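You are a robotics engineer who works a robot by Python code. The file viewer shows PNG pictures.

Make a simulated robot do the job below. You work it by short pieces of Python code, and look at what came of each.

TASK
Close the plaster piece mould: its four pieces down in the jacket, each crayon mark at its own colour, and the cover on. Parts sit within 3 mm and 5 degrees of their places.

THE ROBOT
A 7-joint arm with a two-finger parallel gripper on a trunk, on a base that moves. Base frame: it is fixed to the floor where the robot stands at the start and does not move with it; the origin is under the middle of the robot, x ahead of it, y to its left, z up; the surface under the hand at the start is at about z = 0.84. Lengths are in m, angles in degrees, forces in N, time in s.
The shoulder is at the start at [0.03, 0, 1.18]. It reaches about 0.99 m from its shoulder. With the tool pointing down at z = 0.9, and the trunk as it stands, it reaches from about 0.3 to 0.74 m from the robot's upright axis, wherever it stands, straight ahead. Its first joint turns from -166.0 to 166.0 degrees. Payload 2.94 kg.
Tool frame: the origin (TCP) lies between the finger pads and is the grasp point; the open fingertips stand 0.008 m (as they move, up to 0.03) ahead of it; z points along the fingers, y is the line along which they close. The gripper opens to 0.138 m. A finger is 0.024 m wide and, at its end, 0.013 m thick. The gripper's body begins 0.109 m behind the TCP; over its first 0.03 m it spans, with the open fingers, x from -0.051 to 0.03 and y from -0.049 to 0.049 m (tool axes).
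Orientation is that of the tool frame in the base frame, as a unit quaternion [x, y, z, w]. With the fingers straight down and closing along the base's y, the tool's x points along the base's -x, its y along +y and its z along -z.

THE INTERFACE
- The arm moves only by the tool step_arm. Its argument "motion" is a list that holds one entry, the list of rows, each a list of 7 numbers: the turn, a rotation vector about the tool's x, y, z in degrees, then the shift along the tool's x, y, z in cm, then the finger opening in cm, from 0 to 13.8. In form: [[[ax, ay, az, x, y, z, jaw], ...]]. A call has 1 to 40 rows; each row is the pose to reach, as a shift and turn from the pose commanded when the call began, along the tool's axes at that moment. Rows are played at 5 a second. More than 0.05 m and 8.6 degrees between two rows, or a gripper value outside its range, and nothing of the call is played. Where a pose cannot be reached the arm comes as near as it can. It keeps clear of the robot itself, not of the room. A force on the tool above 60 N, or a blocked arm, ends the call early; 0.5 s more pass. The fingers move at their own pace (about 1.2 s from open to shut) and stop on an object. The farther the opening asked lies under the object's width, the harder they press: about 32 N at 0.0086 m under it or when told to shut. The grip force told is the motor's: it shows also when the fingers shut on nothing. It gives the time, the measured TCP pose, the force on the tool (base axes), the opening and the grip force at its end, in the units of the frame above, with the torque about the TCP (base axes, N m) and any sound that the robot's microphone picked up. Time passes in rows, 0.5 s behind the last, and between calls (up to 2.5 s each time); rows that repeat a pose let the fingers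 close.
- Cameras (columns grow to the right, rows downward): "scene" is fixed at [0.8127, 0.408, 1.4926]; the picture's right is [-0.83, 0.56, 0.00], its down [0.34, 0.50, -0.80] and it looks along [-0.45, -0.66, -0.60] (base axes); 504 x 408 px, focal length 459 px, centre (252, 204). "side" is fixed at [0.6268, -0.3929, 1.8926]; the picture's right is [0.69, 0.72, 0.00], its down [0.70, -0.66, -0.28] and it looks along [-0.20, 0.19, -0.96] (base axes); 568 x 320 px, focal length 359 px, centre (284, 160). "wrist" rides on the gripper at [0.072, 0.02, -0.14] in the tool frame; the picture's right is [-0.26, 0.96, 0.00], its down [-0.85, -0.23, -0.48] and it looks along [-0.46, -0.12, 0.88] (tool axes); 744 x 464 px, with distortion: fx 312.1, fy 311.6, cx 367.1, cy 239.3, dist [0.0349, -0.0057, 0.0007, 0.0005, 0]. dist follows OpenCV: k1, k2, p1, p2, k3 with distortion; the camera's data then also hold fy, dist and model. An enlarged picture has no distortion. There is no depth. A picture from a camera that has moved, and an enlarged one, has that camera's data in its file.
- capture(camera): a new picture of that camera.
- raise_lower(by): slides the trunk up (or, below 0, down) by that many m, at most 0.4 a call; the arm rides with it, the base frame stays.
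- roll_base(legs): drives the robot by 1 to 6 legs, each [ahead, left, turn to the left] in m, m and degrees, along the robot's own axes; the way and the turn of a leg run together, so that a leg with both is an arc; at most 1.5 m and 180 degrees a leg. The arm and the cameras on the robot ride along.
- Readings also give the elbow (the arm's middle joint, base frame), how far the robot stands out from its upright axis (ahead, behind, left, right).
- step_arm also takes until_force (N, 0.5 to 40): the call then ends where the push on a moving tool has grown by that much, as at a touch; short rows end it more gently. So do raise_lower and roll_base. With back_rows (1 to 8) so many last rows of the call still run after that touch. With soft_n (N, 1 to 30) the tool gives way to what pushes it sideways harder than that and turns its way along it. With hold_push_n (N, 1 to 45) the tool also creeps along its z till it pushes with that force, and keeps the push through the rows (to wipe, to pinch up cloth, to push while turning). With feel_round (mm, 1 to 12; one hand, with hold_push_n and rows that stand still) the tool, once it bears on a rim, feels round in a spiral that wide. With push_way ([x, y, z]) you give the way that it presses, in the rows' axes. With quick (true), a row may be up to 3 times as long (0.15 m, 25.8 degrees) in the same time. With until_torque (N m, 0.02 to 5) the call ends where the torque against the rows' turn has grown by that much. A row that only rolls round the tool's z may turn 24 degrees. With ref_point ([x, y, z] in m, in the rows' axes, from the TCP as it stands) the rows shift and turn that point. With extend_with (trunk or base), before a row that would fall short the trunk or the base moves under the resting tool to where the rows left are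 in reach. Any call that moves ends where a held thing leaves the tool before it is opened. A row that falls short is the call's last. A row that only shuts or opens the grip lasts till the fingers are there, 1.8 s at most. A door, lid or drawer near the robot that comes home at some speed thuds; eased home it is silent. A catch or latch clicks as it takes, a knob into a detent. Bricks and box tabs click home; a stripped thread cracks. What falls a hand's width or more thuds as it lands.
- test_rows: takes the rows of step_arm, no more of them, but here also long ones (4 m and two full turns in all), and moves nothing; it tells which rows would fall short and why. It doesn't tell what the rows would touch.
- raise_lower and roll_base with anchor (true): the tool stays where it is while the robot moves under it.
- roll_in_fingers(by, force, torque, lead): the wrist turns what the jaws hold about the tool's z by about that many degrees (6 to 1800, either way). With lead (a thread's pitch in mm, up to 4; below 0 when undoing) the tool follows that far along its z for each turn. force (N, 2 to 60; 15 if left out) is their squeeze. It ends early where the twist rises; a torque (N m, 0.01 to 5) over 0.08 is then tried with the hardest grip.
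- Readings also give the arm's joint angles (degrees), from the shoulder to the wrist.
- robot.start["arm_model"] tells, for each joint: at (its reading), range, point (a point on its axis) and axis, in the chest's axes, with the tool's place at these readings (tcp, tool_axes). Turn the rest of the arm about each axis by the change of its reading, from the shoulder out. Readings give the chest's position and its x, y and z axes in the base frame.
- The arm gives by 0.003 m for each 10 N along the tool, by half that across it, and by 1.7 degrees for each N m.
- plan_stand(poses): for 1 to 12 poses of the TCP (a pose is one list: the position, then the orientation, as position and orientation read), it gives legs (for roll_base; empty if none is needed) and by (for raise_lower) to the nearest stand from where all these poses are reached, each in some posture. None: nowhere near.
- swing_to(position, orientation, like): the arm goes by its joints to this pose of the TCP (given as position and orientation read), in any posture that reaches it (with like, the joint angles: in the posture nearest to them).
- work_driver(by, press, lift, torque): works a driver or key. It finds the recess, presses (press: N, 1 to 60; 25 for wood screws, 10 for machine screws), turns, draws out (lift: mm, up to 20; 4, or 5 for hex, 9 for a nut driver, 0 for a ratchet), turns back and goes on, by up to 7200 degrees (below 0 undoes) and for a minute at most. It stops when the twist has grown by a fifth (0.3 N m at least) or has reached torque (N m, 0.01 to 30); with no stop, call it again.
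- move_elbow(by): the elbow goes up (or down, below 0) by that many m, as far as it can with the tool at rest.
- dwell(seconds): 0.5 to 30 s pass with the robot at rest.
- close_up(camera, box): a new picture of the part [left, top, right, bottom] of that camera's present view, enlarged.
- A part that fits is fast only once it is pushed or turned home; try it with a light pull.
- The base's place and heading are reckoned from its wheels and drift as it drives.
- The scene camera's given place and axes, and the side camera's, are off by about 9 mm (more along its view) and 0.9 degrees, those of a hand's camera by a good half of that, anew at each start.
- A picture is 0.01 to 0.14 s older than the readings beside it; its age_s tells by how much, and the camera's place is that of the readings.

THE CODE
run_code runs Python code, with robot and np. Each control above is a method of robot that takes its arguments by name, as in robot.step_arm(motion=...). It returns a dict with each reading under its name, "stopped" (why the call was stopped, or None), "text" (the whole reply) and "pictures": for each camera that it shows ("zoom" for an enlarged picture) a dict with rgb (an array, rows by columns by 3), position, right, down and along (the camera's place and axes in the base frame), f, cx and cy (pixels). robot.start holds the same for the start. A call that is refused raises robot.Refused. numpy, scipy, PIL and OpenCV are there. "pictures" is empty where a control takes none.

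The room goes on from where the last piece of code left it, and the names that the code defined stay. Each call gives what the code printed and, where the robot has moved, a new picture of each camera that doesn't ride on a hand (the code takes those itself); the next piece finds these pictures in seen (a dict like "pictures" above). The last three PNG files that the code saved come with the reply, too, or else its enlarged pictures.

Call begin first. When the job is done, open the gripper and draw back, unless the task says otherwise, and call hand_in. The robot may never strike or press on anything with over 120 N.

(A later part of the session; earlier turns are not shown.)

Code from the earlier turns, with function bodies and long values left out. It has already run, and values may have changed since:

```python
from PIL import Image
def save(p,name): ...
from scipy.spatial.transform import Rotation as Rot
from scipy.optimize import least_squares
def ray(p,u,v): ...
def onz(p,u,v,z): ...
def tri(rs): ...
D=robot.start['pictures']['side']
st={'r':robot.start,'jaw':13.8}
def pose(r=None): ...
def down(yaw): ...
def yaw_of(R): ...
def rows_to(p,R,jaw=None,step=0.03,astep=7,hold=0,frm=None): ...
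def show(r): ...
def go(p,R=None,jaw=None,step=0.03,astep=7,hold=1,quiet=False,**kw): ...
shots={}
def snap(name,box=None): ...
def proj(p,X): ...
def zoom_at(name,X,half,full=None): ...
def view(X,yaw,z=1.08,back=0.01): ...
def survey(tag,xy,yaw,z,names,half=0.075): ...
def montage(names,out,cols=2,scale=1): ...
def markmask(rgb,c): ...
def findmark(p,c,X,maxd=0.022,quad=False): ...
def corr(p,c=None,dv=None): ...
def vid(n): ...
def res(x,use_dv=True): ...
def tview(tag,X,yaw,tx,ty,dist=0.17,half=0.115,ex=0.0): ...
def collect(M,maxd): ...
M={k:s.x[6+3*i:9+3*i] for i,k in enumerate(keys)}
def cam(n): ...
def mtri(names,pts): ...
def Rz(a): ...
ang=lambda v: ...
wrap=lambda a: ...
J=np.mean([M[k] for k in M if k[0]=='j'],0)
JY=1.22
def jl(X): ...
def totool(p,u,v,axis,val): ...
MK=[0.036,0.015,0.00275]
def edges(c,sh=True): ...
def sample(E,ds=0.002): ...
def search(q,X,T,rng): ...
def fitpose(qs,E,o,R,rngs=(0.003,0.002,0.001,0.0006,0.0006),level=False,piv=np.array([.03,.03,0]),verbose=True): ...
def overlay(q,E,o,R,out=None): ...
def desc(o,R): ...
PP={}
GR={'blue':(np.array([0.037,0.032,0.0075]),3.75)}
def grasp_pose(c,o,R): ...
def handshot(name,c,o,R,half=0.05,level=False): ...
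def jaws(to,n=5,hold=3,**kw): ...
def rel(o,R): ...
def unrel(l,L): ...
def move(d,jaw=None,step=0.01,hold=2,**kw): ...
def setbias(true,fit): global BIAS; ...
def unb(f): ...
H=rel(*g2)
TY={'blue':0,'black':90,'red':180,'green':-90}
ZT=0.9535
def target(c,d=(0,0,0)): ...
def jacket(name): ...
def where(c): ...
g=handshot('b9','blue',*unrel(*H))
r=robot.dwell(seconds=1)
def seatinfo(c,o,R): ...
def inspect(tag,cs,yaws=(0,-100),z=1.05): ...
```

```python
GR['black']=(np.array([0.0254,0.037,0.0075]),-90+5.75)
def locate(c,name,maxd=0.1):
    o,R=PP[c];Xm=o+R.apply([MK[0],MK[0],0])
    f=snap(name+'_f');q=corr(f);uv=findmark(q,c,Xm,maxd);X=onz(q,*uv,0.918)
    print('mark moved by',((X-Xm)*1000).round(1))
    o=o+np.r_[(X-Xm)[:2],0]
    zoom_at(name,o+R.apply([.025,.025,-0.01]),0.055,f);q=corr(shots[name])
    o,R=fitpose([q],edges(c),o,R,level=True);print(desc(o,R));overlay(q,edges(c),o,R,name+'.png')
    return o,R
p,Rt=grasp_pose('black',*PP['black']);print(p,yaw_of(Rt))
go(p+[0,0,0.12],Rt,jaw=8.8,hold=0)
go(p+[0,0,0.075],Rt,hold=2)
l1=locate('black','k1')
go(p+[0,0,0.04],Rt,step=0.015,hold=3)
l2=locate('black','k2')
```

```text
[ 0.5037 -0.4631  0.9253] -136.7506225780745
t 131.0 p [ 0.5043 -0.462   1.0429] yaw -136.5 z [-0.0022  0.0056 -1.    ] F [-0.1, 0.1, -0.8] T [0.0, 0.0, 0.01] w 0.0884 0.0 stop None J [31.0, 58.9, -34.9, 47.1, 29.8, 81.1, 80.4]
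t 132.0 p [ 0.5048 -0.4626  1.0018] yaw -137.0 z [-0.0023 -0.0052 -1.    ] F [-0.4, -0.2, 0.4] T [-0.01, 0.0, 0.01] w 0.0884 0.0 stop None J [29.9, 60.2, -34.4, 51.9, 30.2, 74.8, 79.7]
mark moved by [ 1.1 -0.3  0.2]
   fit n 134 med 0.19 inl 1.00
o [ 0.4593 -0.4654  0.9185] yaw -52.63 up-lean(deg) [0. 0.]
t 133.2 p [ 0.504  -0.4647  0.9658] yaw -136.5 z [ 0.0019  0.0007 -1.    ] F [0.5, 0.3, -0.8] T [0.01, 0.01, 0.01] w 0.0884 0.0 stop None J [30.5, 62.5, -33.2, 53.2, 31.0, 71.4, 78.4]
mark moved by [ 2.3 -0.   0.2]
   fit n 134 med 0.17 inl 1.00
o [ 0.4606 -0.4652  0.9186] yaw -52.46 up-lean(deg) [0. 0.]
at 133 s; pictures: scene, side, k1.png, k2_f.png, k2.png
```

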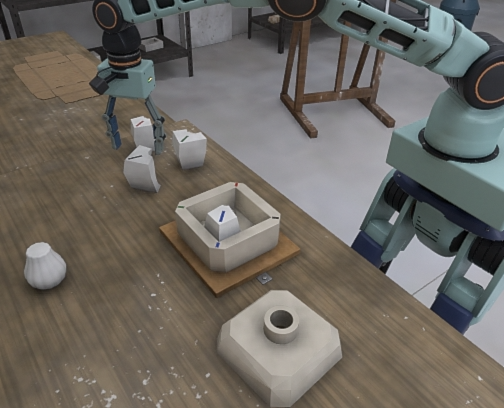

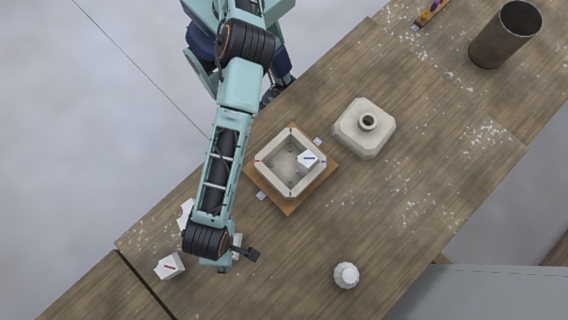

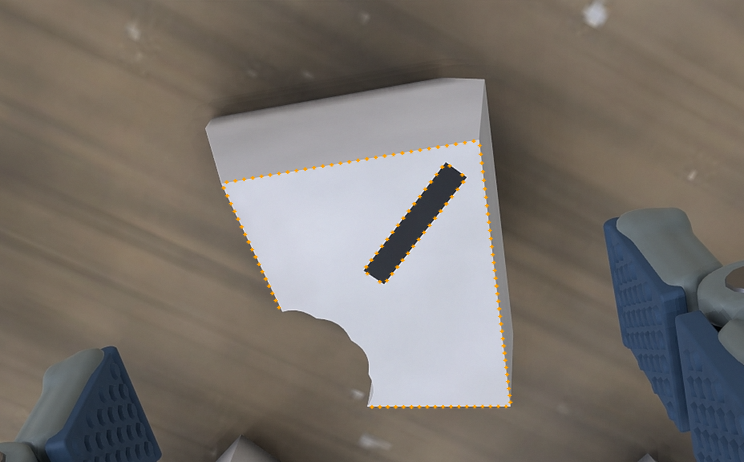

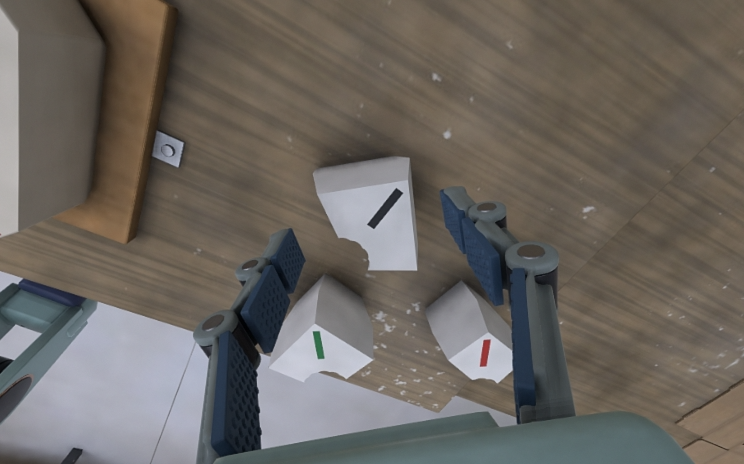

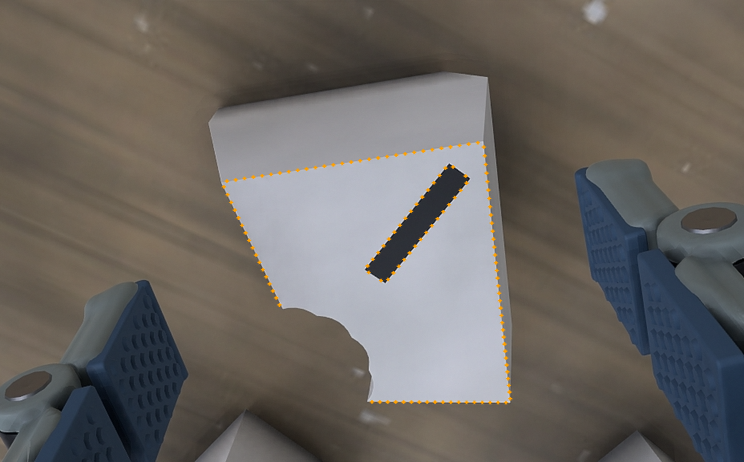

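```python
go(p,Rt,step=0.01,hold=2,until_force=5)
pre=handshot('k3','black',*PP['black'])
lv=fitpose([corr(shots['k3'])],edges('black'),*PP['black'],level=True);print(desc(*lv))
if np.linalg.norm(lv[0]-PP['black'][0])<0.004:
    jaws(5.4,n=7)
    g1=handshot('k4','black',*pre);H=rel(*g1)
    r=move([0,0,0.02],step=0.005,hold=3);print(r['mean force'])
    g2=handshot('k5','black',*unrel(*H))
```

```text
t 135.5 p [ 0.5019 -0.4625  0.9273] yaw -136.9 z [ 0.0037  0.0015 -1.    ] F [-0.6, 0.2, 0.6] T [0.02, -0.03, -0.01] w 0.0884 0.0 stop None J [29.6, 65.9, -34.5, 54.9, 34.2, 67.8, 77.3]
   fit n 134 med 0.11 inl 1.00
k3 o [ 0.4586 -0.465   0.9184] yaw -52.60 up-lean(deg) [ 0.51 -0.43]
   fit n 134 med 0.12 inl 1.00
o [ 0.4586 -0.465   0.9181] yaw -52.49 up-lean(deg) [ 0. -0.]
t 139.1 p [ 0.5031 -0.463   0.9258] yaw -136.9 z [-0.0011 -0.0026 -1.    ] F [0.2, -0.5, 0.2] T [-0.01, 0.02, 0.02] w 0.0637 30.4 stop None J [29.3, 65.8, -34.6, 55.0, 34.0, 67.5, 77.5]
   fit n 132 med 0.17 inl 1.00
k4 o [ 0.4588 -0.4645  0.9172] yaw -51.56 up-lean(deg) [ 0.54 -0.32]
t 140.8 p [ 0.5039 -0.463   0.9454] yaw -136.9 z [-0.0011 -0.0026 -1.    ] F [0.6, 0.4, -2.7] T [0.03, -0.02, 0.01] w 0.0637 29.9 stop None J [29.2, 64.2, -35.0, 54.8, 33.4, 69.3, 77.8]
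[0.21, 0.16, -2.55]
   fit n 132 med 0.07 inl 1.00
k5 o [ 0.4579 -0.465   0.9383] yaw -51.55 up-lean(deg) [ 0.39 -0.24]
at 141 s; pictures: scene, side, k4.png, k5_f.png, k5.png
```

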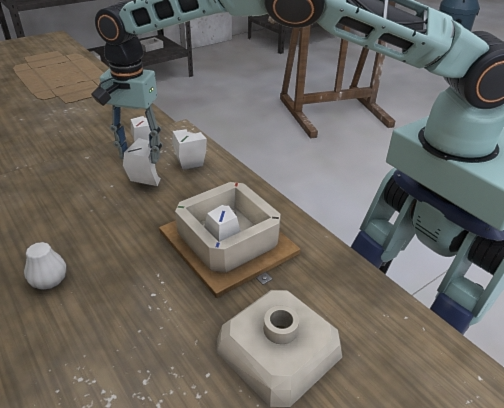

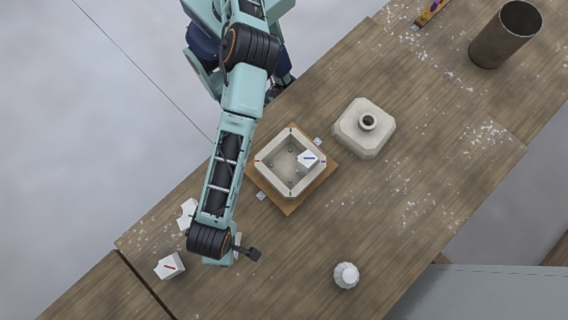

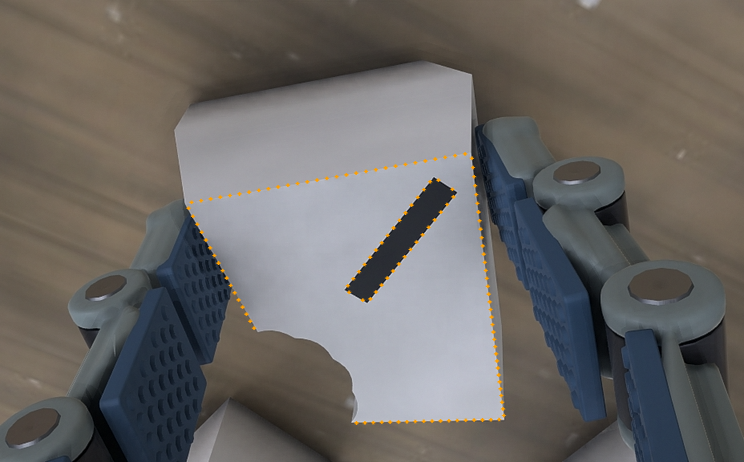

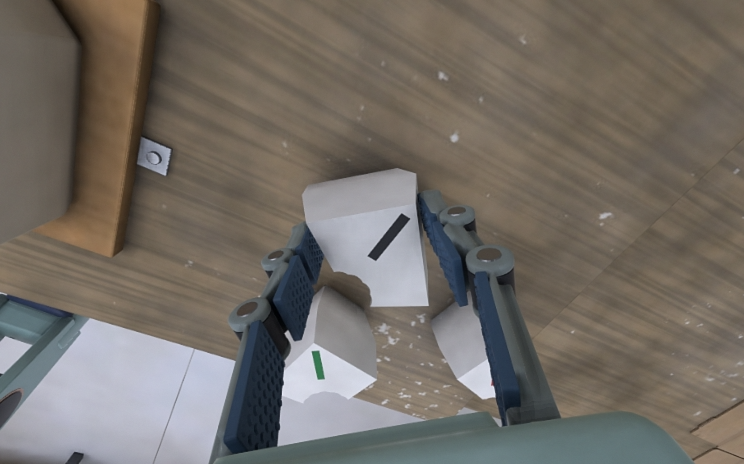

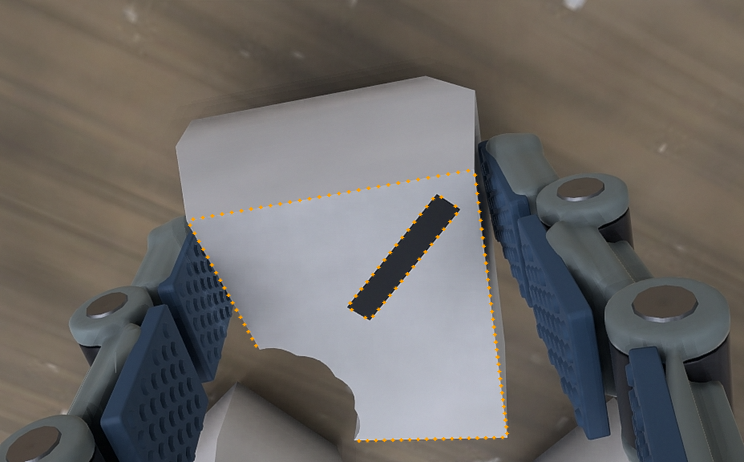

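```python
setbias(lv,pre);H=rel(*g2);HT_=rel(*unb(g2));print(BIAS[0],desc(*unb(g2)))
ML={k:Rz(-JY).apply(M[k]-J) for k in M if k[0]=='j'}
JF=[J.copy(),JY]
def jfix(name,maxd=0.006):
    f=snap(name+'_f');zoom_at(name,J,0.115,f);A=[];B=[]
    for p_ in (f,shots[name]):
        q=corr(p_)
        for k in ML:
            uv=findmark(q,k[1:],J+Rz(JY).apply(ML[k]),maxd)
            if uv is not None: A.append(ML[k][:2]);B.append(onz(q,*uv,J[2])[:2])
    A=np.array(A);B=np.array(B)
    def f_(x): return np.r_[((Rz(x[2]).apply(np.c_[A,0*A[:,0]])[:,:2]+x[:2]-B)*1000).ravel(),(x[2]-JY)*2]
    s=least_squares(f_,[J[0],J[1],JY],loss='soft_l1',f_scale=0.4)
    JF[0]=np.r_[s.x[:2],J[2]];JF[1]=s.x[2];print('   jacket seen at',((JF[0]-J)*1000).round(1),'dyaw %.2f'%(JF[1]-JY),'n',len(A),'res',np.abs(s.fun[:-1]).max().round(2))
def target(c,d=(0,0,0),fix=False):
    Jc,y=JF if fix else (J,JY)
    R=Rz(y+TY[c]);o=np.array([Jc[0],Jc[1],ZT])+R.apply(d)
    T=R*HT_[1].inv();return o-T.apply(HT_[0]),T
def where(c,fix=False):
    Jc,y=JF if fix else (J,JY)
    o,R=unrel(*HT_);Rj=Rz(y+TY[c]);Jc=np.array([Jc[0],Jc[1],ZT])
    for nme,l in (('top',[.03,.03,0]),('bottom',[.035,.035,-.078])):
        print('   ',nme,(Rj.inv().apply(o+R.apply(l)-Jc)-l).round(4)*1000,end='')
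    print('  rot',(Rj.inv()*R).as_rotvec(degrees=True).round(2))
move([0,0,0.13],step=0.02,hold=0)
p,T=target('black',(-0.002,0,0.115));print(p,yaw_of(T))
go(p,T,step=0.02,astep=6,hold=1)
go(*target('black',(-0.002,0,0.07)),step=0.015,hold=2)
jfix('k6j');where('black',True)
go(*target('black',(-0.001,0,0.025),True),step=0.01,hold=3,until_force=4)
jfix('k7j');where('black',True)
g=handshot('k7','black',*unrel(*H));print(rel(*g)[0]-H[0])
```

```text
[-0.      0.0001 -0.0003] o [ 0.4579 -0.4649  0.938 ] yaw -51.55 up-lean(deg) [-0.13  0.18]
t 142.7 p [ 0.5025 -0.4624  1.075 ] yaw -136.9 z [-0.0011 -0.0026 -1.    ] F [0.4, 0.0, -3.4] T [0.03, 0.0, 0.04] w 0.0637 30.3 stop None J [30.8, 57.2, -36.6, 45.6, 30.1, 83.9, 80.9]
[ 0.4053 -0.1611  1.0758] 5.843853478939427
t 148.0 p [ 0.4053 -0.1621  1.0758] yaw 5.7 z [ 0.0042 -0.0038 -1.    ] F [-0.4, 0.3, -2.5] T [-0.02, 0.04, 0.02] w 0.0637 30.3 stop None J [13.8, 11.7, -10.5, 114.9, 2.6, 53.3, -31.4]
t 149.2 p [ 0.4053 -0.1602  1.0309] yaw 5.6 z [ 0.0042 -0.0038 -1.    ] F [0.0, -1.2, -2.8] T [-0.05, 0.04, -0.02] w 0.0637 30.4 stop None J [14.2, 15.8, -10.1, 118.2, 3.7, 46.0, -32.2]
   jacket seen at [ 0.9 -0.4  0. ] dyaw 0.01 n 4 res 0.11
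    top [-0.7  0.8 70.1]    bottom [-0.7  0.6 70.1]  rot [-0.11  0.07 -0.24]
t 151.8 p [ 0.4077 -0.1615  0.9859] yaw 6.2 z [ 0.0042 -0.0038 -1.    ] F [-0.1, 0.4, -2.4] T [0.04, 0.03, -0.01] w 0.0637 29.9 stop None J [15.1, 20.9, -9.3, 119.9, 5.1, 39.2, -33.9]
   jacket seen at [0.3 1.  0. ] dyaw 0.04 n 6 res 0.21
    top [-3.4 -2.1 25.1]    bottom [-3.5 -2.3 25.1]  rot [-0.1   0.07  0.3 ]
   fit n 57 med 0.43 inl 0.84
k7 o [ 0.4496 -0.1867  0.972 ] yaw 93.99 up-lean(deg) [ 1.61 -5.88]
[-0.0039  0.0005  0.007 ]
at 152 s; pictures: scene, side, k7j.png, k7_f.png, k7.png
```

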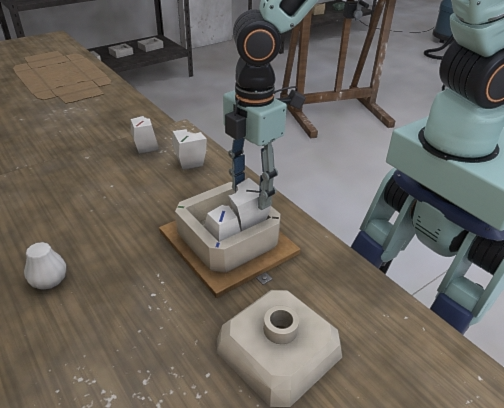

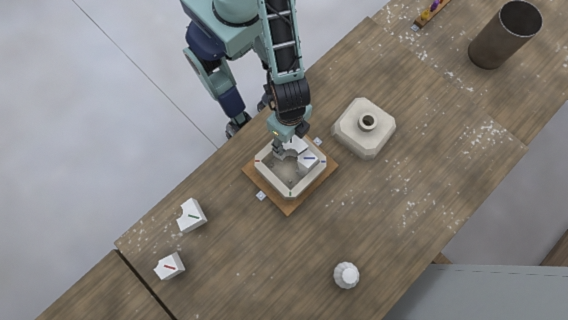

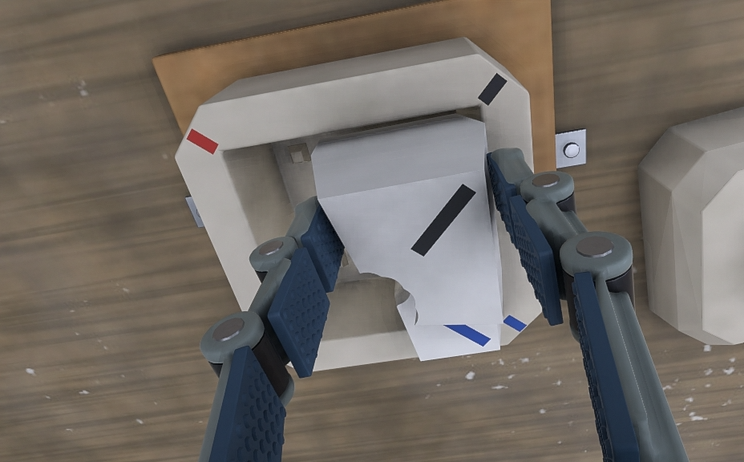

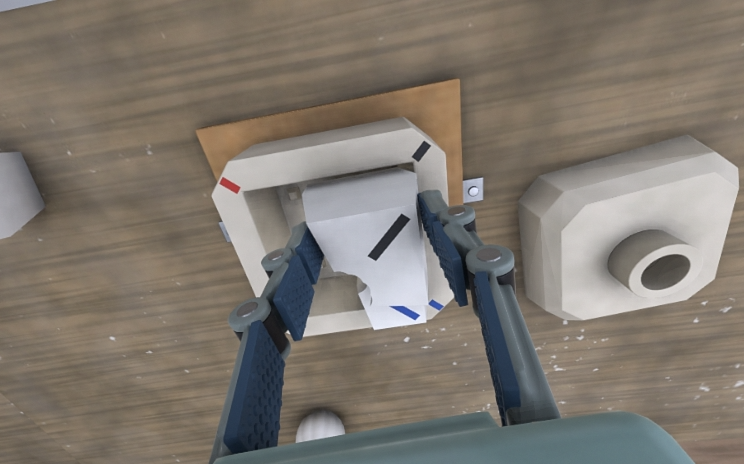

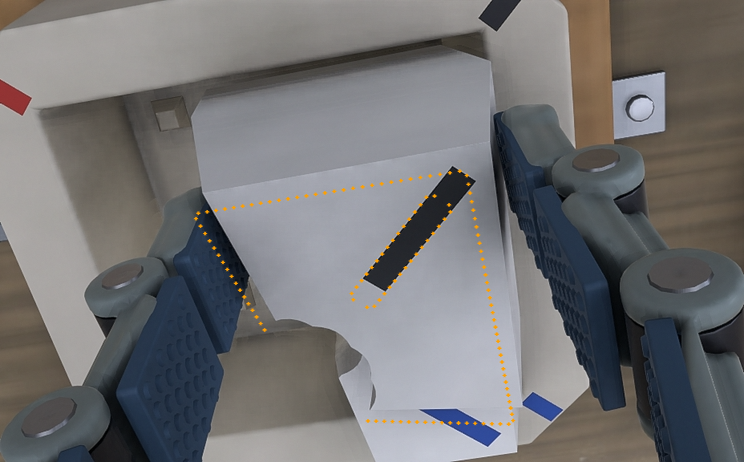

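```python
def inhand(name,c):
    o,R=unrel(*H);f=snap(name+'_f');zoom_at(name,o+R.apply([.03,.03,-0.01]),0.05,f)
    q=corr(shots[name]);o,R=fitpose([q],edges(c),o,R,rngs=(.001,.0008,.0006,.0006));overlay(q,edges(c),o,R,name+'.png')
    l,L=rel(o,R);pv=np.array([.03,.03,0]);print('   slip',((l+L.apply(pv)-H[0]-H[1].apply(pv))*1000).round(1),(H[1].inv()*L).as_rotvec(degrees=True).round(2));return o,R
inhand('k7','black')
def servo(c,d,tol=0.0007,n=4,tag='sv',gain=0.8):
    for i in range(n):
        p,T=target(c,d,True);P,Tc=pose();e=p-P
        if np.linalg.norm(e[:2])<tol and abs(e[2])<0.002: break
        rv=(T*Tc.inv()).as_rotvec();
        if np.linalg.norm(rv)<np.radians(0.5): rv=rv*0
        e[:2]*=gain
        r=go(P+e,Rot.from_rotvec(rv)*Tc,step=0.004,hold=3,until_force=4,quiet=True)
        jfix(tag);where(c,True);print('   F',r.get('mean force'))
        if r['stopped']: break
servo('black',(0,0,0.02))
servo('black',(0,0,0.011))
```

```text
fit n 57 med 0.36 inl 0.89
   slip [-1.2 -0.3  1.2] [ 1.07 -4.08  1.6 ]
   jacket seen at [1.3 0.  0. ] dyaw 0.02 n 6 res 0.25
    top [ 1.9  2.1 20.1]    bottom [ 1.7  2.  20.1]  rot [-0.1   0.07  0.33]
   F [-0.13, 0.28, -2.8]
   jacket seen at [ 0.5 -0.5  0. ] dyaw 0.05 n 6 res 0.58
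    top [ 0.3 -0.2 20.5]    bottom [ 0.1 -0.3 20.5]  rot [-0.1   0.07  0.3 ]
   F [0.21, -0.05, -2.97]
   jacket seen at [ 0.4 -0.1  0. ] dyaw -0.01 n 5 res 0.43
    top [-0.3 -0.6 10.3]    bottom [-0.4 -0.7 10.3]  rot [-0.1   0.07  0.36]
   F [-0.1, 0.31, -2.74]
at 155 s; pictures: scene, side, k7.png, sv_f.png, sv.png
```

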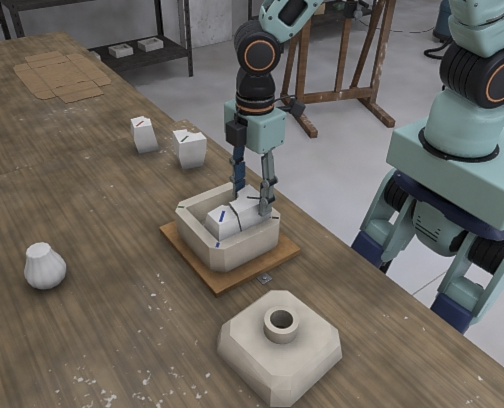

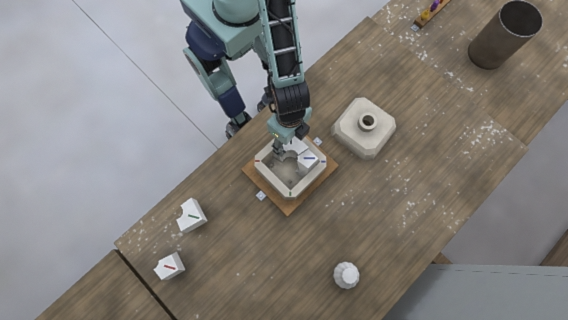

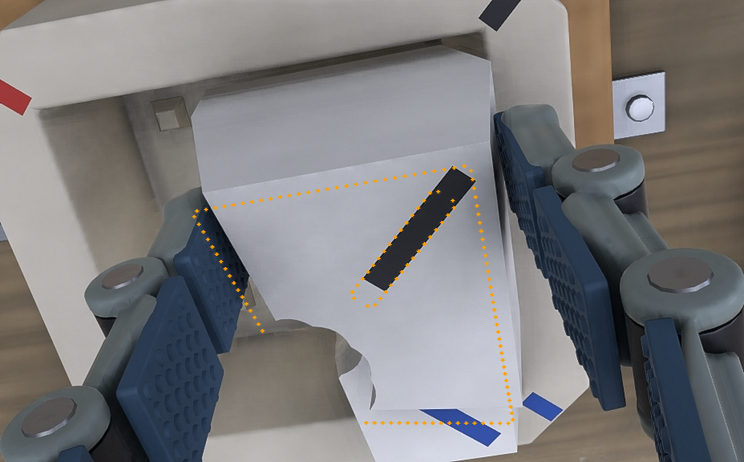

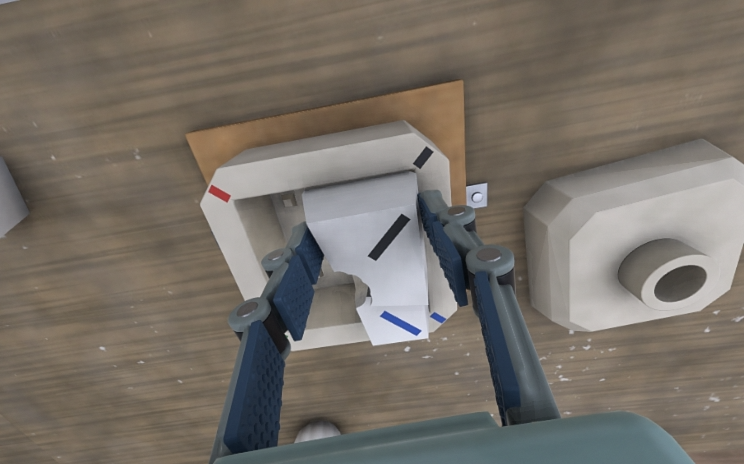

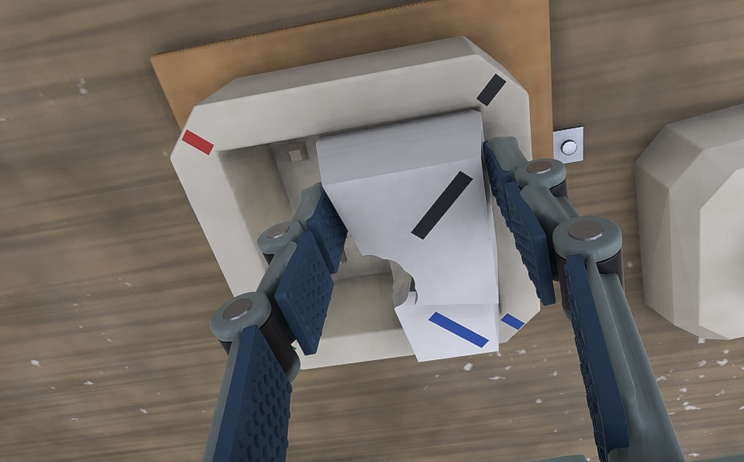

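```python
for n in ['b4','b5','b6','b7','b8','b9','k3','k4','k5','k6j','k7j','k7','sv','sv_f']:
    p=shots[n];P,T=p['tcp'];print(n,(T.inv().apply(p['position']-P)*1000).round(1),T.inv().apply(p['along']).round(4),T.inv().apply(p['right']).round(4),p['f'],p['cx'],p['cy'],p['rgb'].shape)
r=robot.capture(camera='wrist');print(r['text']);print(st['r']['position'],st['r']['orientation'])
```

```text
b4 [  72.9   18.5 -138.2] [-0.458  -0.1246  0.8801] [-0.2619  0.9651  0.0003] 789.1 379.8 300.8 (462, 744, 3)
b5 [  72.1   18.8 -139.2] [-0.4586 -0.1249  0.8798] [-0.2644  0.9644 -0.0009] 797.6 384.9 309.1 (462, 744, 3)
b6 [  71.    19.3 -139.8] [-0.4607 -0.1242  0.8788] [-0.2625  0.9649 -0.0012] 793.4 393.5 307.4 (462, 744, 3)
b7 [  73.3   21.2 -138.9] [-0.462  -0.1275  0.8777] [-0.2634  0.9648  0.0016] 797.6 392.4 288.8 (462, 744, 3)
b8 [  72.    19.4 -139.3] [-0.46   -0.1243  0.8792] [-0.2623  0.9649 -0.0008] 793.4 388.6 294.7 (462, 744, 3)
b9 [  73.7   20.5 -138. ] [-0.458  -0.1234  0.8803] [-0.2598  0.9656  0.0002] 793.0 391.1 282.1 (462, 744, 3)
k3 [  72.    19.  -137.7] [-0.4587 -0.1274  0.8794] [-0.2631  0.9647  0.0024] 815.0 336.6 256.4 (462, 744, 3)
k4 [  73.1   18.8 -138.4] [-0.4585 -0.1247  0.8799] [-0.2634  0.9647 -0.0005] 815.4 344.2 246.0 (462, 744, 3)
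k5 [  71.5   17.8 -140. ] [-0.4589 -0.1238  0.8799] [-0.2636  0.9647 -0.0017] 820.0 346.6 263.1 (462, 744, 3)
k6j [  73.7   19.7 -139.4] [-0.4596 -0.1227  0.8797] [-0.2599  0.9657 -0.0011] 556.9 409.3 263.1 (462, 744, 3)
k7j [  74.3   21.9 -139.4] [-0.4581 -0.1246  0.8801] [-0.2616  0.9651  0.0005] 475.7 410.1 223.3 (462, 744, 3)
k7 [  74.3   21.9 -139.4] [-0.4581 -0.1246  0.8801] [-0.2616  0.9651  0.0005] 820.0 362.1 234.2 (462, 744, 3)
sv [  73.8   19.8 -139.8] [-0.4592 -0.1239  0.8797] [-0.2622  0.965  -0.001 ] 452.6 410.2 208.1 (462, 744, 3)
sv_f [  73.8   19.8 -139.8] [-0.4592 -0.1239  0.8797] [-0.2622  0.965  -0.001 ] 312.1 367.1 239.3 (464, 744, 3)
taken
[0.4062, -0.1595, 0.9711] [-0.054, 0.999, -0.002, 0.002]
at 155 s; pictures: none, as the robot has not moved
```

```python
ls=[];Ls=[];seenv=set()
def camR(p): return Rot.from_matrix(np.c_[p['right'],p['down'],p['along']])
for n,p in shots.items():
    if vid(n) in seenv: continue
    seenv.add(vid(n));P,T=p['tcp'];ls.append(T.inv().apply(p['position']-P));Ls.append((T.inv()*camR(p)).as_quat())
ML0=np.mean(ls,0);MR0=Rot.from_quat(Ls).mean();print(len(ls),ML0*1000,np.std(ls,0)*1000)
def tcp_of(p):
    T=camR(p)*MR0.inv();return np.array(p['position'])-T.apply(ML0),T
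def snap(name,box=None):
    r=robot.capture(camera='wrist') if box is None else robot.close_up(camera='wrist',box=box)
    p=dict(r['pictures']['wrist' if box is None else 'zoom']); p['tcp']=tcp_of(p)
    st['r']=dict(st['r']);st['r']['position']=p['tcp'][0];st['r']['orientation']=p['tcp'][1].as_quat()
    shots[name]=p; save(p,name+'.png'); return p
def relp(p,o,R):
    P,T=tcp_of(p);return T.inv().apply(o-P),T.inv()*R
H=relp(shots['k5'],*g2);HT_=relp(shots['k5'],*unb(g2))
def inhand(name,c):
    f=snap(name+'_f');o,R=unrel(*H);zoom_at(name,o+R.apply([.03,.03,-0.01]),0.05,f);o,R=unrel(*H)
    q=corr(shots[name]);o,R=fitpose([q],edges(c),o,R,rngs=(.001,.0008,.0006,.0006));overlay(q,edges(c),o,R,name+'.png')
    l,L=rel(o,R);pv=np.array([.03,.03,0]);print('   slip',((l+L.apply(pv)-H[0]-H[1].apply(pv))*1000).round(1),(H[1].inv()*L).as_rotvec(degrees=True).round(2));return o,R
jfix('sv');where('black',True);inhand('k8','black');
```

```text
47 [  72.4625   19.4483 -139.1469] [1.1925 1.0789 0.7966]
   jacket seen at [ 0.4 -0.1  0. ] dyaw -0.01 n 6 res 0.42
    top [ 1.5  1.8 10.1]    bottom [ 1.3  1.7 10.1]  rot [-0.12  0.12  0.43]
   fit n 134 med 0.10 inl 0.96
   slip [-0.2  0.   0.3] [ 0.96 -0.07  0.15]
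at 155 s; pictures: sv.png, k8_f.png, k8.png
```

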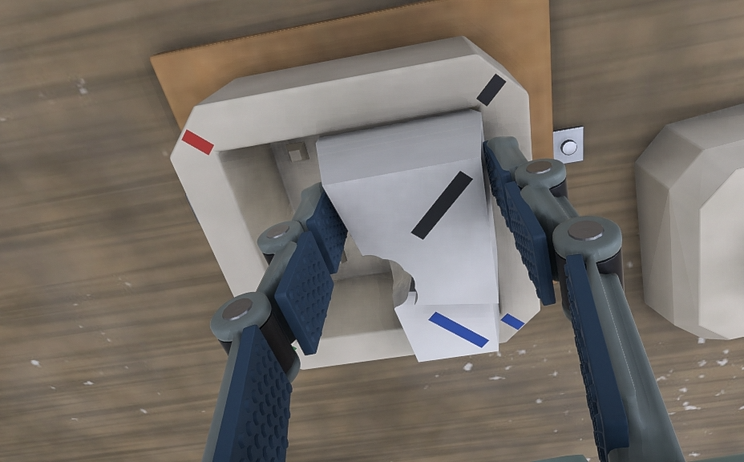

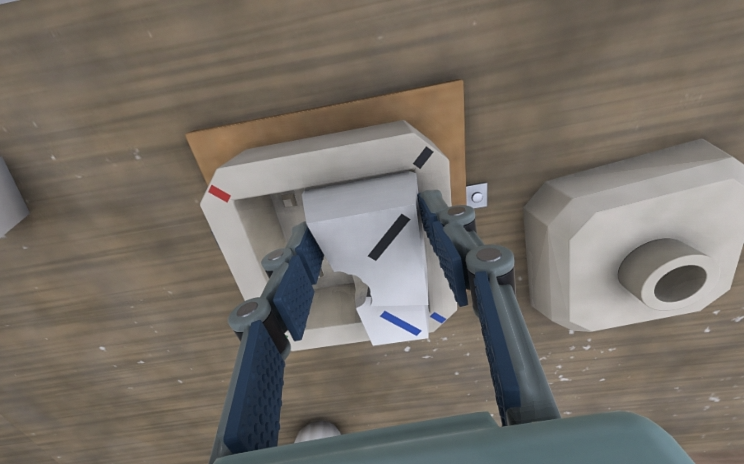

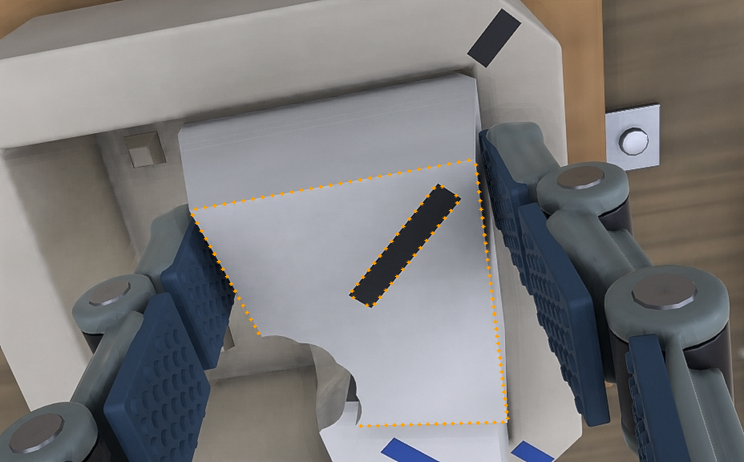

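```python
servo('black',(0,0,0.009),gain=1.0,tol=0.0005)
def seat(c,depth=0.013,f=5):
    r=move([0,0,-depth],step=0.001,hold=2,until_force=f)
    r=robot.dwell(seconds=1);st['r']=r;print('F',r.get('mean force'));jfix('sv');where(c,True)
seat('black');inhand('k9','black');
```

```text
jacket seen at [0.1 0.6 0. ] dyaw 0.00 n 6 res 0.51
    top [ 0.2 -0.5  7.8]    bottom [ 0.  -0.7  7.8]  rot [-0.18  0.15  0.43]
   F [-0.04, 0.06, -2.66]
   jacket seen at [ 0.1 -1.1  0. ] dyaw -0.10 n 5 res 0.2
    top [-0.6  0.2  9.7]    bottom [-0.9  0.1  9.7]  rot [-0.13  0.21  0.41]
   F [-0.15, 0.09, -2.66]
   jacket seen at [0.2 0.8 0. ] dyaw -0.01 n 5 res 0.08
    top [0.8 0.6 9.3]    bottom [0.6 0.5 9.3]  rot [-0.09  0.08  0.45]
   F [0.24, -0.11, -2.52]
   jacket seen at [-0.6 -0.5  0. ] dyaw 0.02 n 6 res 0.61
    top [ 0.1 -0.5  8.6]    bottom [-0.  -0.6  8.6]  rot [-0.05  0.06  0.46]
   F [-0.42, -0.11, -2.43]
t 162.6 p [ 0.4069 -0.1615  0.962 ] yaw 6.2 z [-0.0021  0.0019 -1.    ] F [0.3, 1.5, -3.1] T [-0.01, 0.01, 0.02] w 0.0637 30.5 stop stopped in row 13: the force on the tool changed by as much as was asked; the commanded pose now lies on the row's line, as far along as the tool got J [15.8, 24.3, -8.6, 120.1, 6.1, 36.2, -34.8]
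F [-0.99, 0.6, -2.39]
   jacket seen at [-0.4  1.   0. ] dyaw 0.09 n 6 res 0.36
    top [-0.2 -0.1 -0.6]    bottom [ 0.2  0.5 -0.5]  rot [ 0.39 -0.29  0.53]
   fit n 134 med 0.08 inl 0.96
   slip [-0.1  0.   0.1] [-0.17  0.43 -0.03]
at 164 s; pictures: scene, side, sv.png, k9_f.png, k9.png
```

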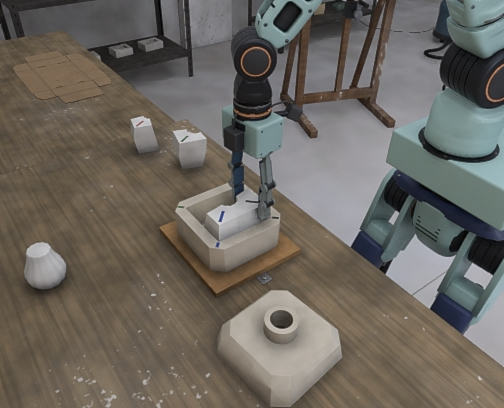

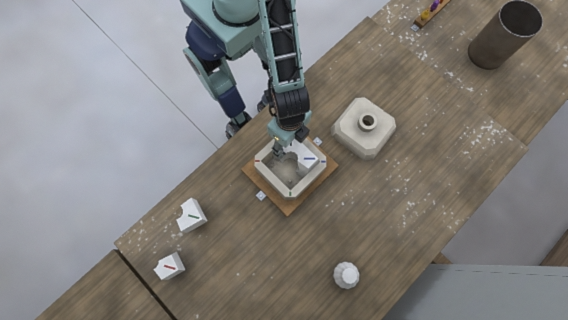

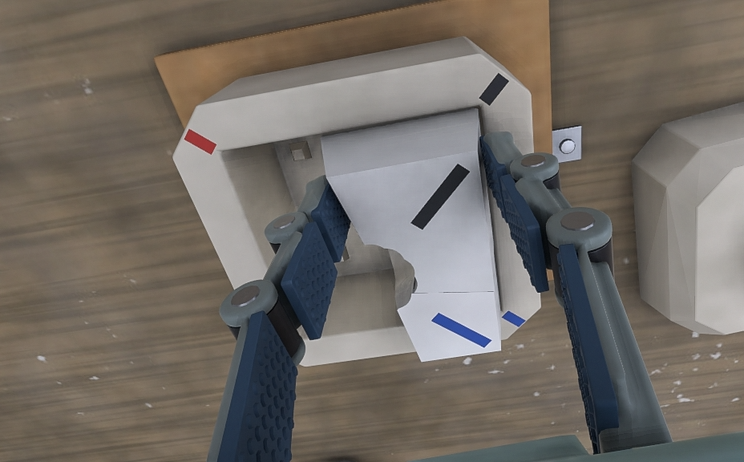

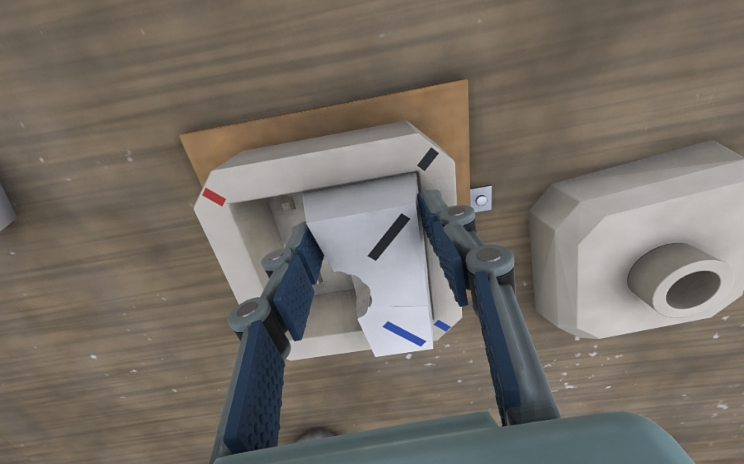

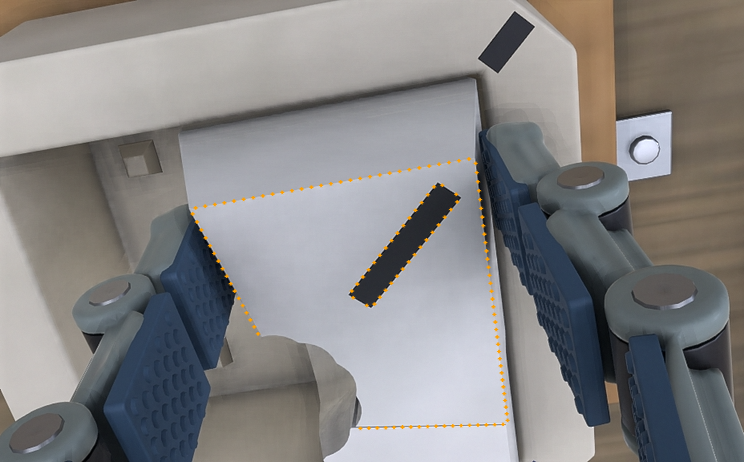

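```python
jaws(7.8,n=6,hold=2)
move([0,0,0.045],step=0.008,hold=0)
def register(q):
    # shift the camera so that the jacket's marks fall on their known places
    d=[]
    for k in ML:
        X=J+Rz(JY).apply(ML[k]);uv=findmark(q,k[1:],X,0.006)
        if uv is not None: d.append(X-onz(q,*uv,J[2]))
    q=dict(q)
    if d: q['position']=q['position']+np.median(d,0)
    print('   marks',len(d),(np.median(d,0)*1000).round(1) if d else None)
    return q
def inspect(tag,cs,yaws=(0,-100),z=1.06):
    qs=[]
    for i,y in enumerate(yaws):
        go([J[0],J[1],z],down(y),hold=3,quiet=True,jaw=11)
        f=snap(f'{tag}{i}_f');zoom_at(f'{tag}{i}',np.array([J[0],J[1],0.93]),0.105,f)
        qs.append(register(corr(shots[f'{tag}{i}'])))
    out={}
    for c in cs:
        o,R=fitpose(qs,edges(c),np.array([J[0],J[1],ZT]),Rz(JY+TY[c]),rngs=(.002,.001,.0008,.0006));seatinfo(c,o,R);out[c]=(o,R)
    Image.fromarray(np.hstack([overlay(q,edges(cs[-1]),o,R) for q in qs])).save(tag+'.png')
    return out
go(pose()[0]+[0,0,0.04],hold=0,quiet=True)
S2=inspect('i2',['blue','black'])
GR['red']=(np.array([0.031,0.037,0.0075]),90-2.1)
p,Rt=grasp_pose('red',*PP['red']);print(p,yaw_of(Rt))
for a in (90-2.1,-90-2.1):
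    Rt=PP['red'][1]*down(a)
    for dz in (0.1,0.04,0):
        print(a,dz,robot.test_rows(motion=[rows_to(p+[0,0,dz],Rt)[-1:]])['text'])
```

```text
t 165.7 p [ 0.4085 -0.1623  0.9604] yaw 6.3 z [-0.0002  0.004  -1.    ] F [0.6, -0.8, 0.5] T [-0.01, 0.01, -0.02] w 0.0782 0.1 stop None J [16.1, 24.5, -8.4, 120.0, 6.3, 36.0, -35.1]
t 167.3 p [ 0.4077 -0.1601  1.0065] yaw 6.2 z [-0.0002  0.004  -1.    ] F [0.0, 0.1, -0.8] T [-0.03, 0.02, -0.01] w 0.0782 0.1 stop None J [15.2, 19.0, -9.2, 118.6, 4.7, 42.7, -33.6]
   marks 4 [-1.8  1.8 -0. ]
   marks 3 [-0.2 -0.2  0.1]
   fit n 218 med 0.06 inl 1.00
blue off mm [ 0.9  0.4 -1. ] rot [0.19 0.22 0.76]
   fit n 258 med 0.24 inl 0.96
black off mm [ 0.5  0.5 -0.4] rot [-1.94  0.29  0.87]
[ 0.4296 -0.6117  0.9258] 74.6338207641993
87.9 0.1 would fall short: row 1 (row 1: the arm is stretched; short by 0.035 m and 14.0 degrees; no clear posture reaches the last pose from here; it does with the base 0.0 m ahead and -0.1 to the left; it does with the tool turned by [-8.0, -29.0, 0.0] degrees about the base axes; with extend_with the robot looks for a place from which the rows are in reach)
87.9 0.04 would fall short: row 1 (row 1: the arm is stretched; short by 0.027 m and 10.0 degrees; no clear posture reaches the last pose from here; it does with the base 0.0 m ahead and -0.1 to the left; it does with the tool turned by [-13.0, -7.0, 0.0] degrees about the base axes; with extend_with the robot looks for a place from which the rows are in reach)
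87.9 0 would fall short: row 1 (row 1: the arm is stretched; short by 0.023 m and 8.0 degrees; no clear posture reaches the last pose from here; it does with the base 0.0 m ahead and -0.1 to the left; it does with the tool turned by [-13.0, -7.0, 0.0] degrees about the base axes; with extend_with the robot looks for a place from which the rows are in reach)
-92.1 0.1 would fall short: row 1 (row 1: the arm is stretched; short by 0.035 m and 0.0 degrees; no clear posture reaches the last pose from here; it does with the base 0.0 m ahead and -0.1 to the left; it does with the tool turned by [-8.0, -29.0, 0.0] degrees about the base axes; with extend_with the robot looks for a place from which the rows are in reach)
-92.1 0.04 would fall short: row 1 (row 1: the arm is stretched; short by 0.025 m and 0.0 degrees; no clear posture reaches the last pose from here; it does with the base 0.0 m ahead and -0.1 to the left; it does with the tool turned by [-13.0, -7.0, 0.0] degrees about the base axes; with extend_with the robot looks for a place from which the rows are in reach)
-92.1 0 would fall short: row 1 (row 1: the arm is stretched; short by 0.024 m and 0.0 degrees; no clear posture reaches the last pose from here; it does with the base 0.0 m ahead and -0.1 to the left; it does with the tool turned by [-13.0, -7.0, 0.0] degrees about the base axes; with extend_with the robot looks for a place from which the rows are in reach)
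at 173 s; pictures: scene, side, i21_f.png, i21.png, i2.png
```

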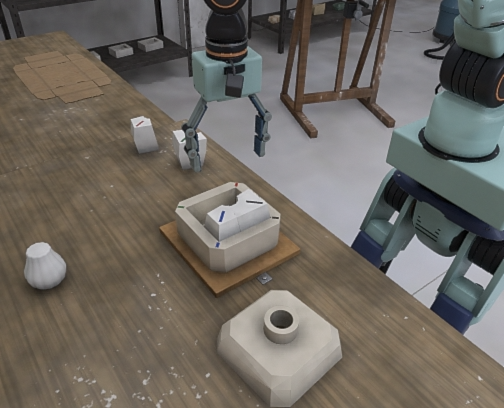

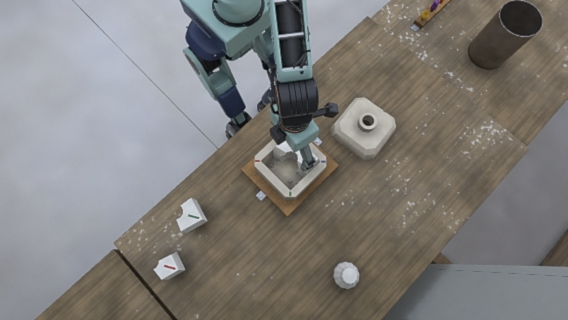

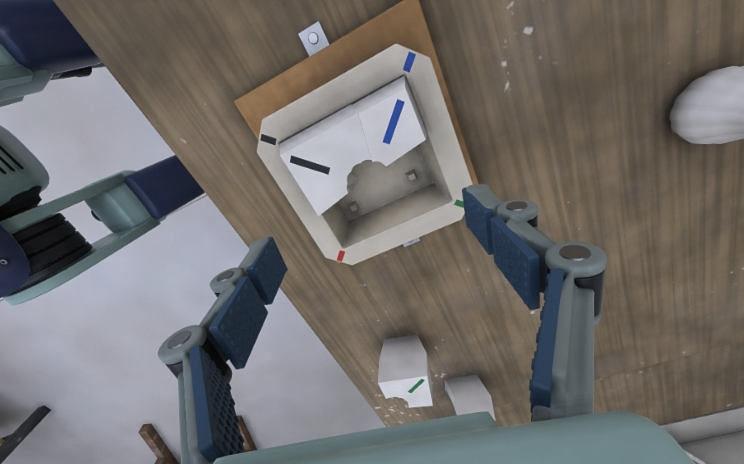

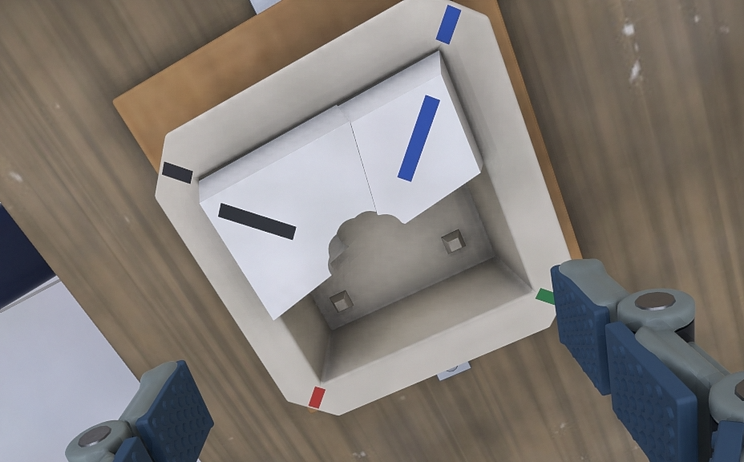

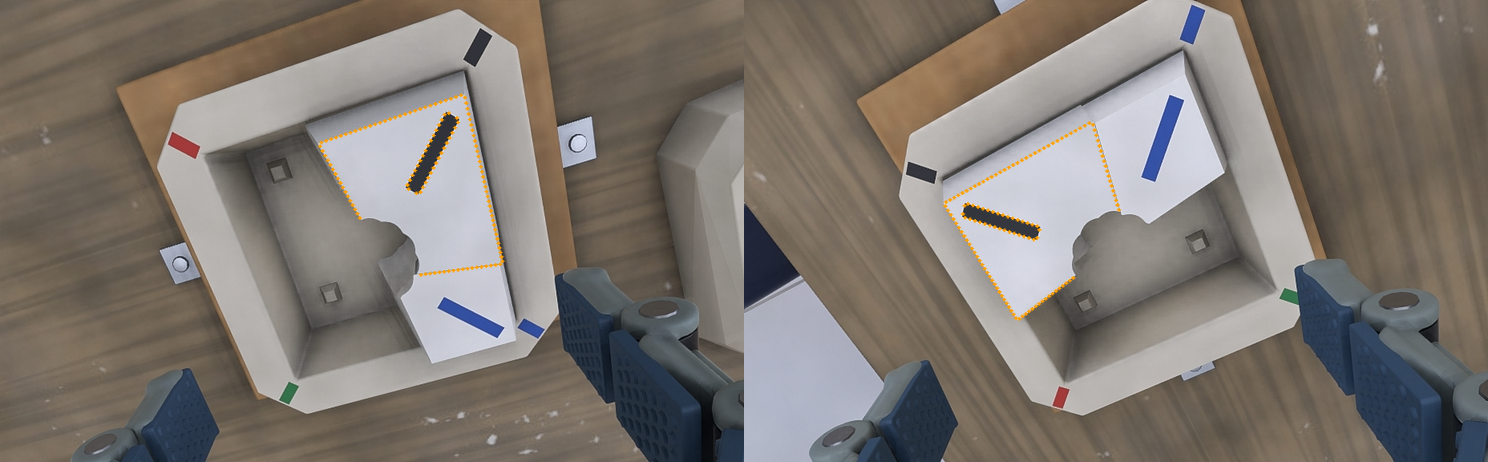

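```python
print(onz(D,120,243,0.84),onz(D,370,17,0.84))
go([J[0],J[1],1.10],down(0),quiet=True)
r=robot.roll_base(legs=[[0,-0.14,0]]);st['r']=r;print(r['text'])
```

```text
[ 0.2618 -0.6939  0.84  ] [0.2394 0.3864 0.84  ]
time: 178.1
position: [0.445, -0.3252, 1.1008]
orientation: [-0.002, 1.0, 0.003, 0.0]
ft_force: [-0.5, -0.6, -0.6]
wrist_torque: [0.02, 0.0, -0.03]
grip_width: 0.11
gripper_force: 0.0
joint angles: [14.5, 16.7, -11.8, 103.7, 4.2, 60.2, -28.0]
elbow: [0.1616, -0.1787, 1.5199]
trunk travel left (down, up): [-0.403, 0.051]
robot x, y, heading: [0.0035, -0.138, 0.0]
stands out: [0.495, 0.283, 0.283, 0.283]
chest position: [0.0023, -0.1402, 1.1828]
chest axes: [[1.0, 0.0017, 0.0], [-0.0017, 1.0, 0.0007], [0.0, -0.0007, 1.0]]
at 178 s; pictures: scene, side
```

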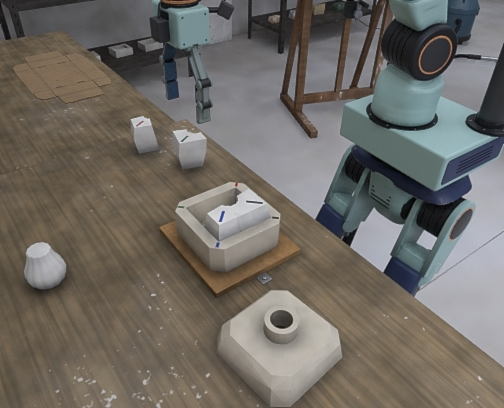

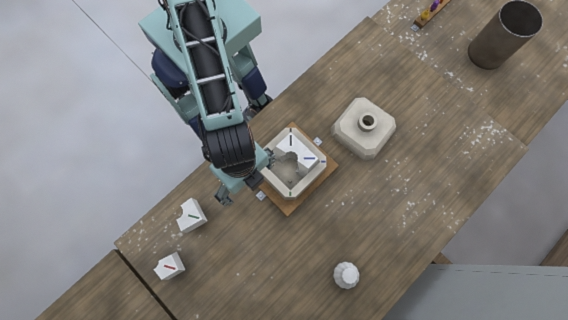

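```python
acc=[]
for i,y in enumerate((-90,-30,40)):
    go([J[0],J[1],1.07],down(y),hold=2,quiet=True);jfix('jj',0.012);acc.append(np.r_[JF[0],JF[1]])
acc=np.mean(acc,0);dJ=acc[:3]-J;dY=acc[3]-JY;print(dJ,dY)
def shift(o): return Rz(dY).apply(o-J)+J+dJ
for c in ('red','green'): PP[c]=(shift(PP[c][0]),Rz(dY)*PP[c][1])
J=acc[:3].copy();JY=acc[3]
p,Rt=grasp_pose('red',*PP['red']);print(p,yaw_of(Rt))
go(p+[0,0,0.14],Rt,jaw=7.8,hold=0)
go(p+[0,0,0.075],Rt,hold=2)
l1=locate('red','r1')
go(p+[0,0,0.04],Rt,step=0.015,hold=3)
l2=locate('red','r2')
```

```text
jacket seen at [1.3 0.9 0. ] dyaw 0.09 n 7 res 0.17
   jacket seen at [2.1 0.2 0. ] dyaw 0.08 n 5 res 0.13
   jacket seen at [1.5 0.4 0. ] dyaw 0.01 n 6 res 0.51
[0.0016 0.0005 0.    ] 0.06183932979798623
[ 0.4317 -0.6112  0.9258] 74.6956600939973
t 189.5 p [ 0.4343 -0.6107  1.0682] yaw 74.7 z [-0.0076 -0.0033 -1.    ] F [-0.1, 0.3, 0.3] T [0.01, -0.01, 0.0] w 0.0779 0.0 stop None J [47.8, 44.8, -2.9, 62.9, 1.7, 72.5, -125.0]
t 190.8 p [ 0.4315 -0.6112  1.0002] yaw 74.7 z [ 0.0076  0.0033 -1.    ] F [0.2, -0.6, -0.1] T [0.01, 0.0, 0.0] w 0.0779 0.0 stop None J [48.7, 47.8, -2.1, 68.9, 2.2, 63.1, -125.7]
mark moved by [-1.2 -0.9 -0.3]
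   fit n 114 med 0.24 inl 0.98
o [ 0.392  -0.6413  0.919 ] yaw -13.00 up-lean(deg) [0. 0.]
t 192.0 p [ 0.4327 -0.6115  0.9649] yaw 74.7 z [-0.0048 -0.0036 -1.    ] F [0.2, -0.2, -0.8] T [-0.02, 0.02, -0.01] w 0.0779 0.1 stop None J [47.2, 50.8, -4.2, 69.3, 3.4, 60.1, -126.1]
mark moved by [-1.4 -2.  -0.3]
   fit n 114 med 0.24 inl 0.98
o [ 0.392 -0.642  0.918] yaw -13.11 up-lean(deg) [0. 0.]
at 192 s; pictures: scene, side, r1.png, r2_f.png, r2.png
```

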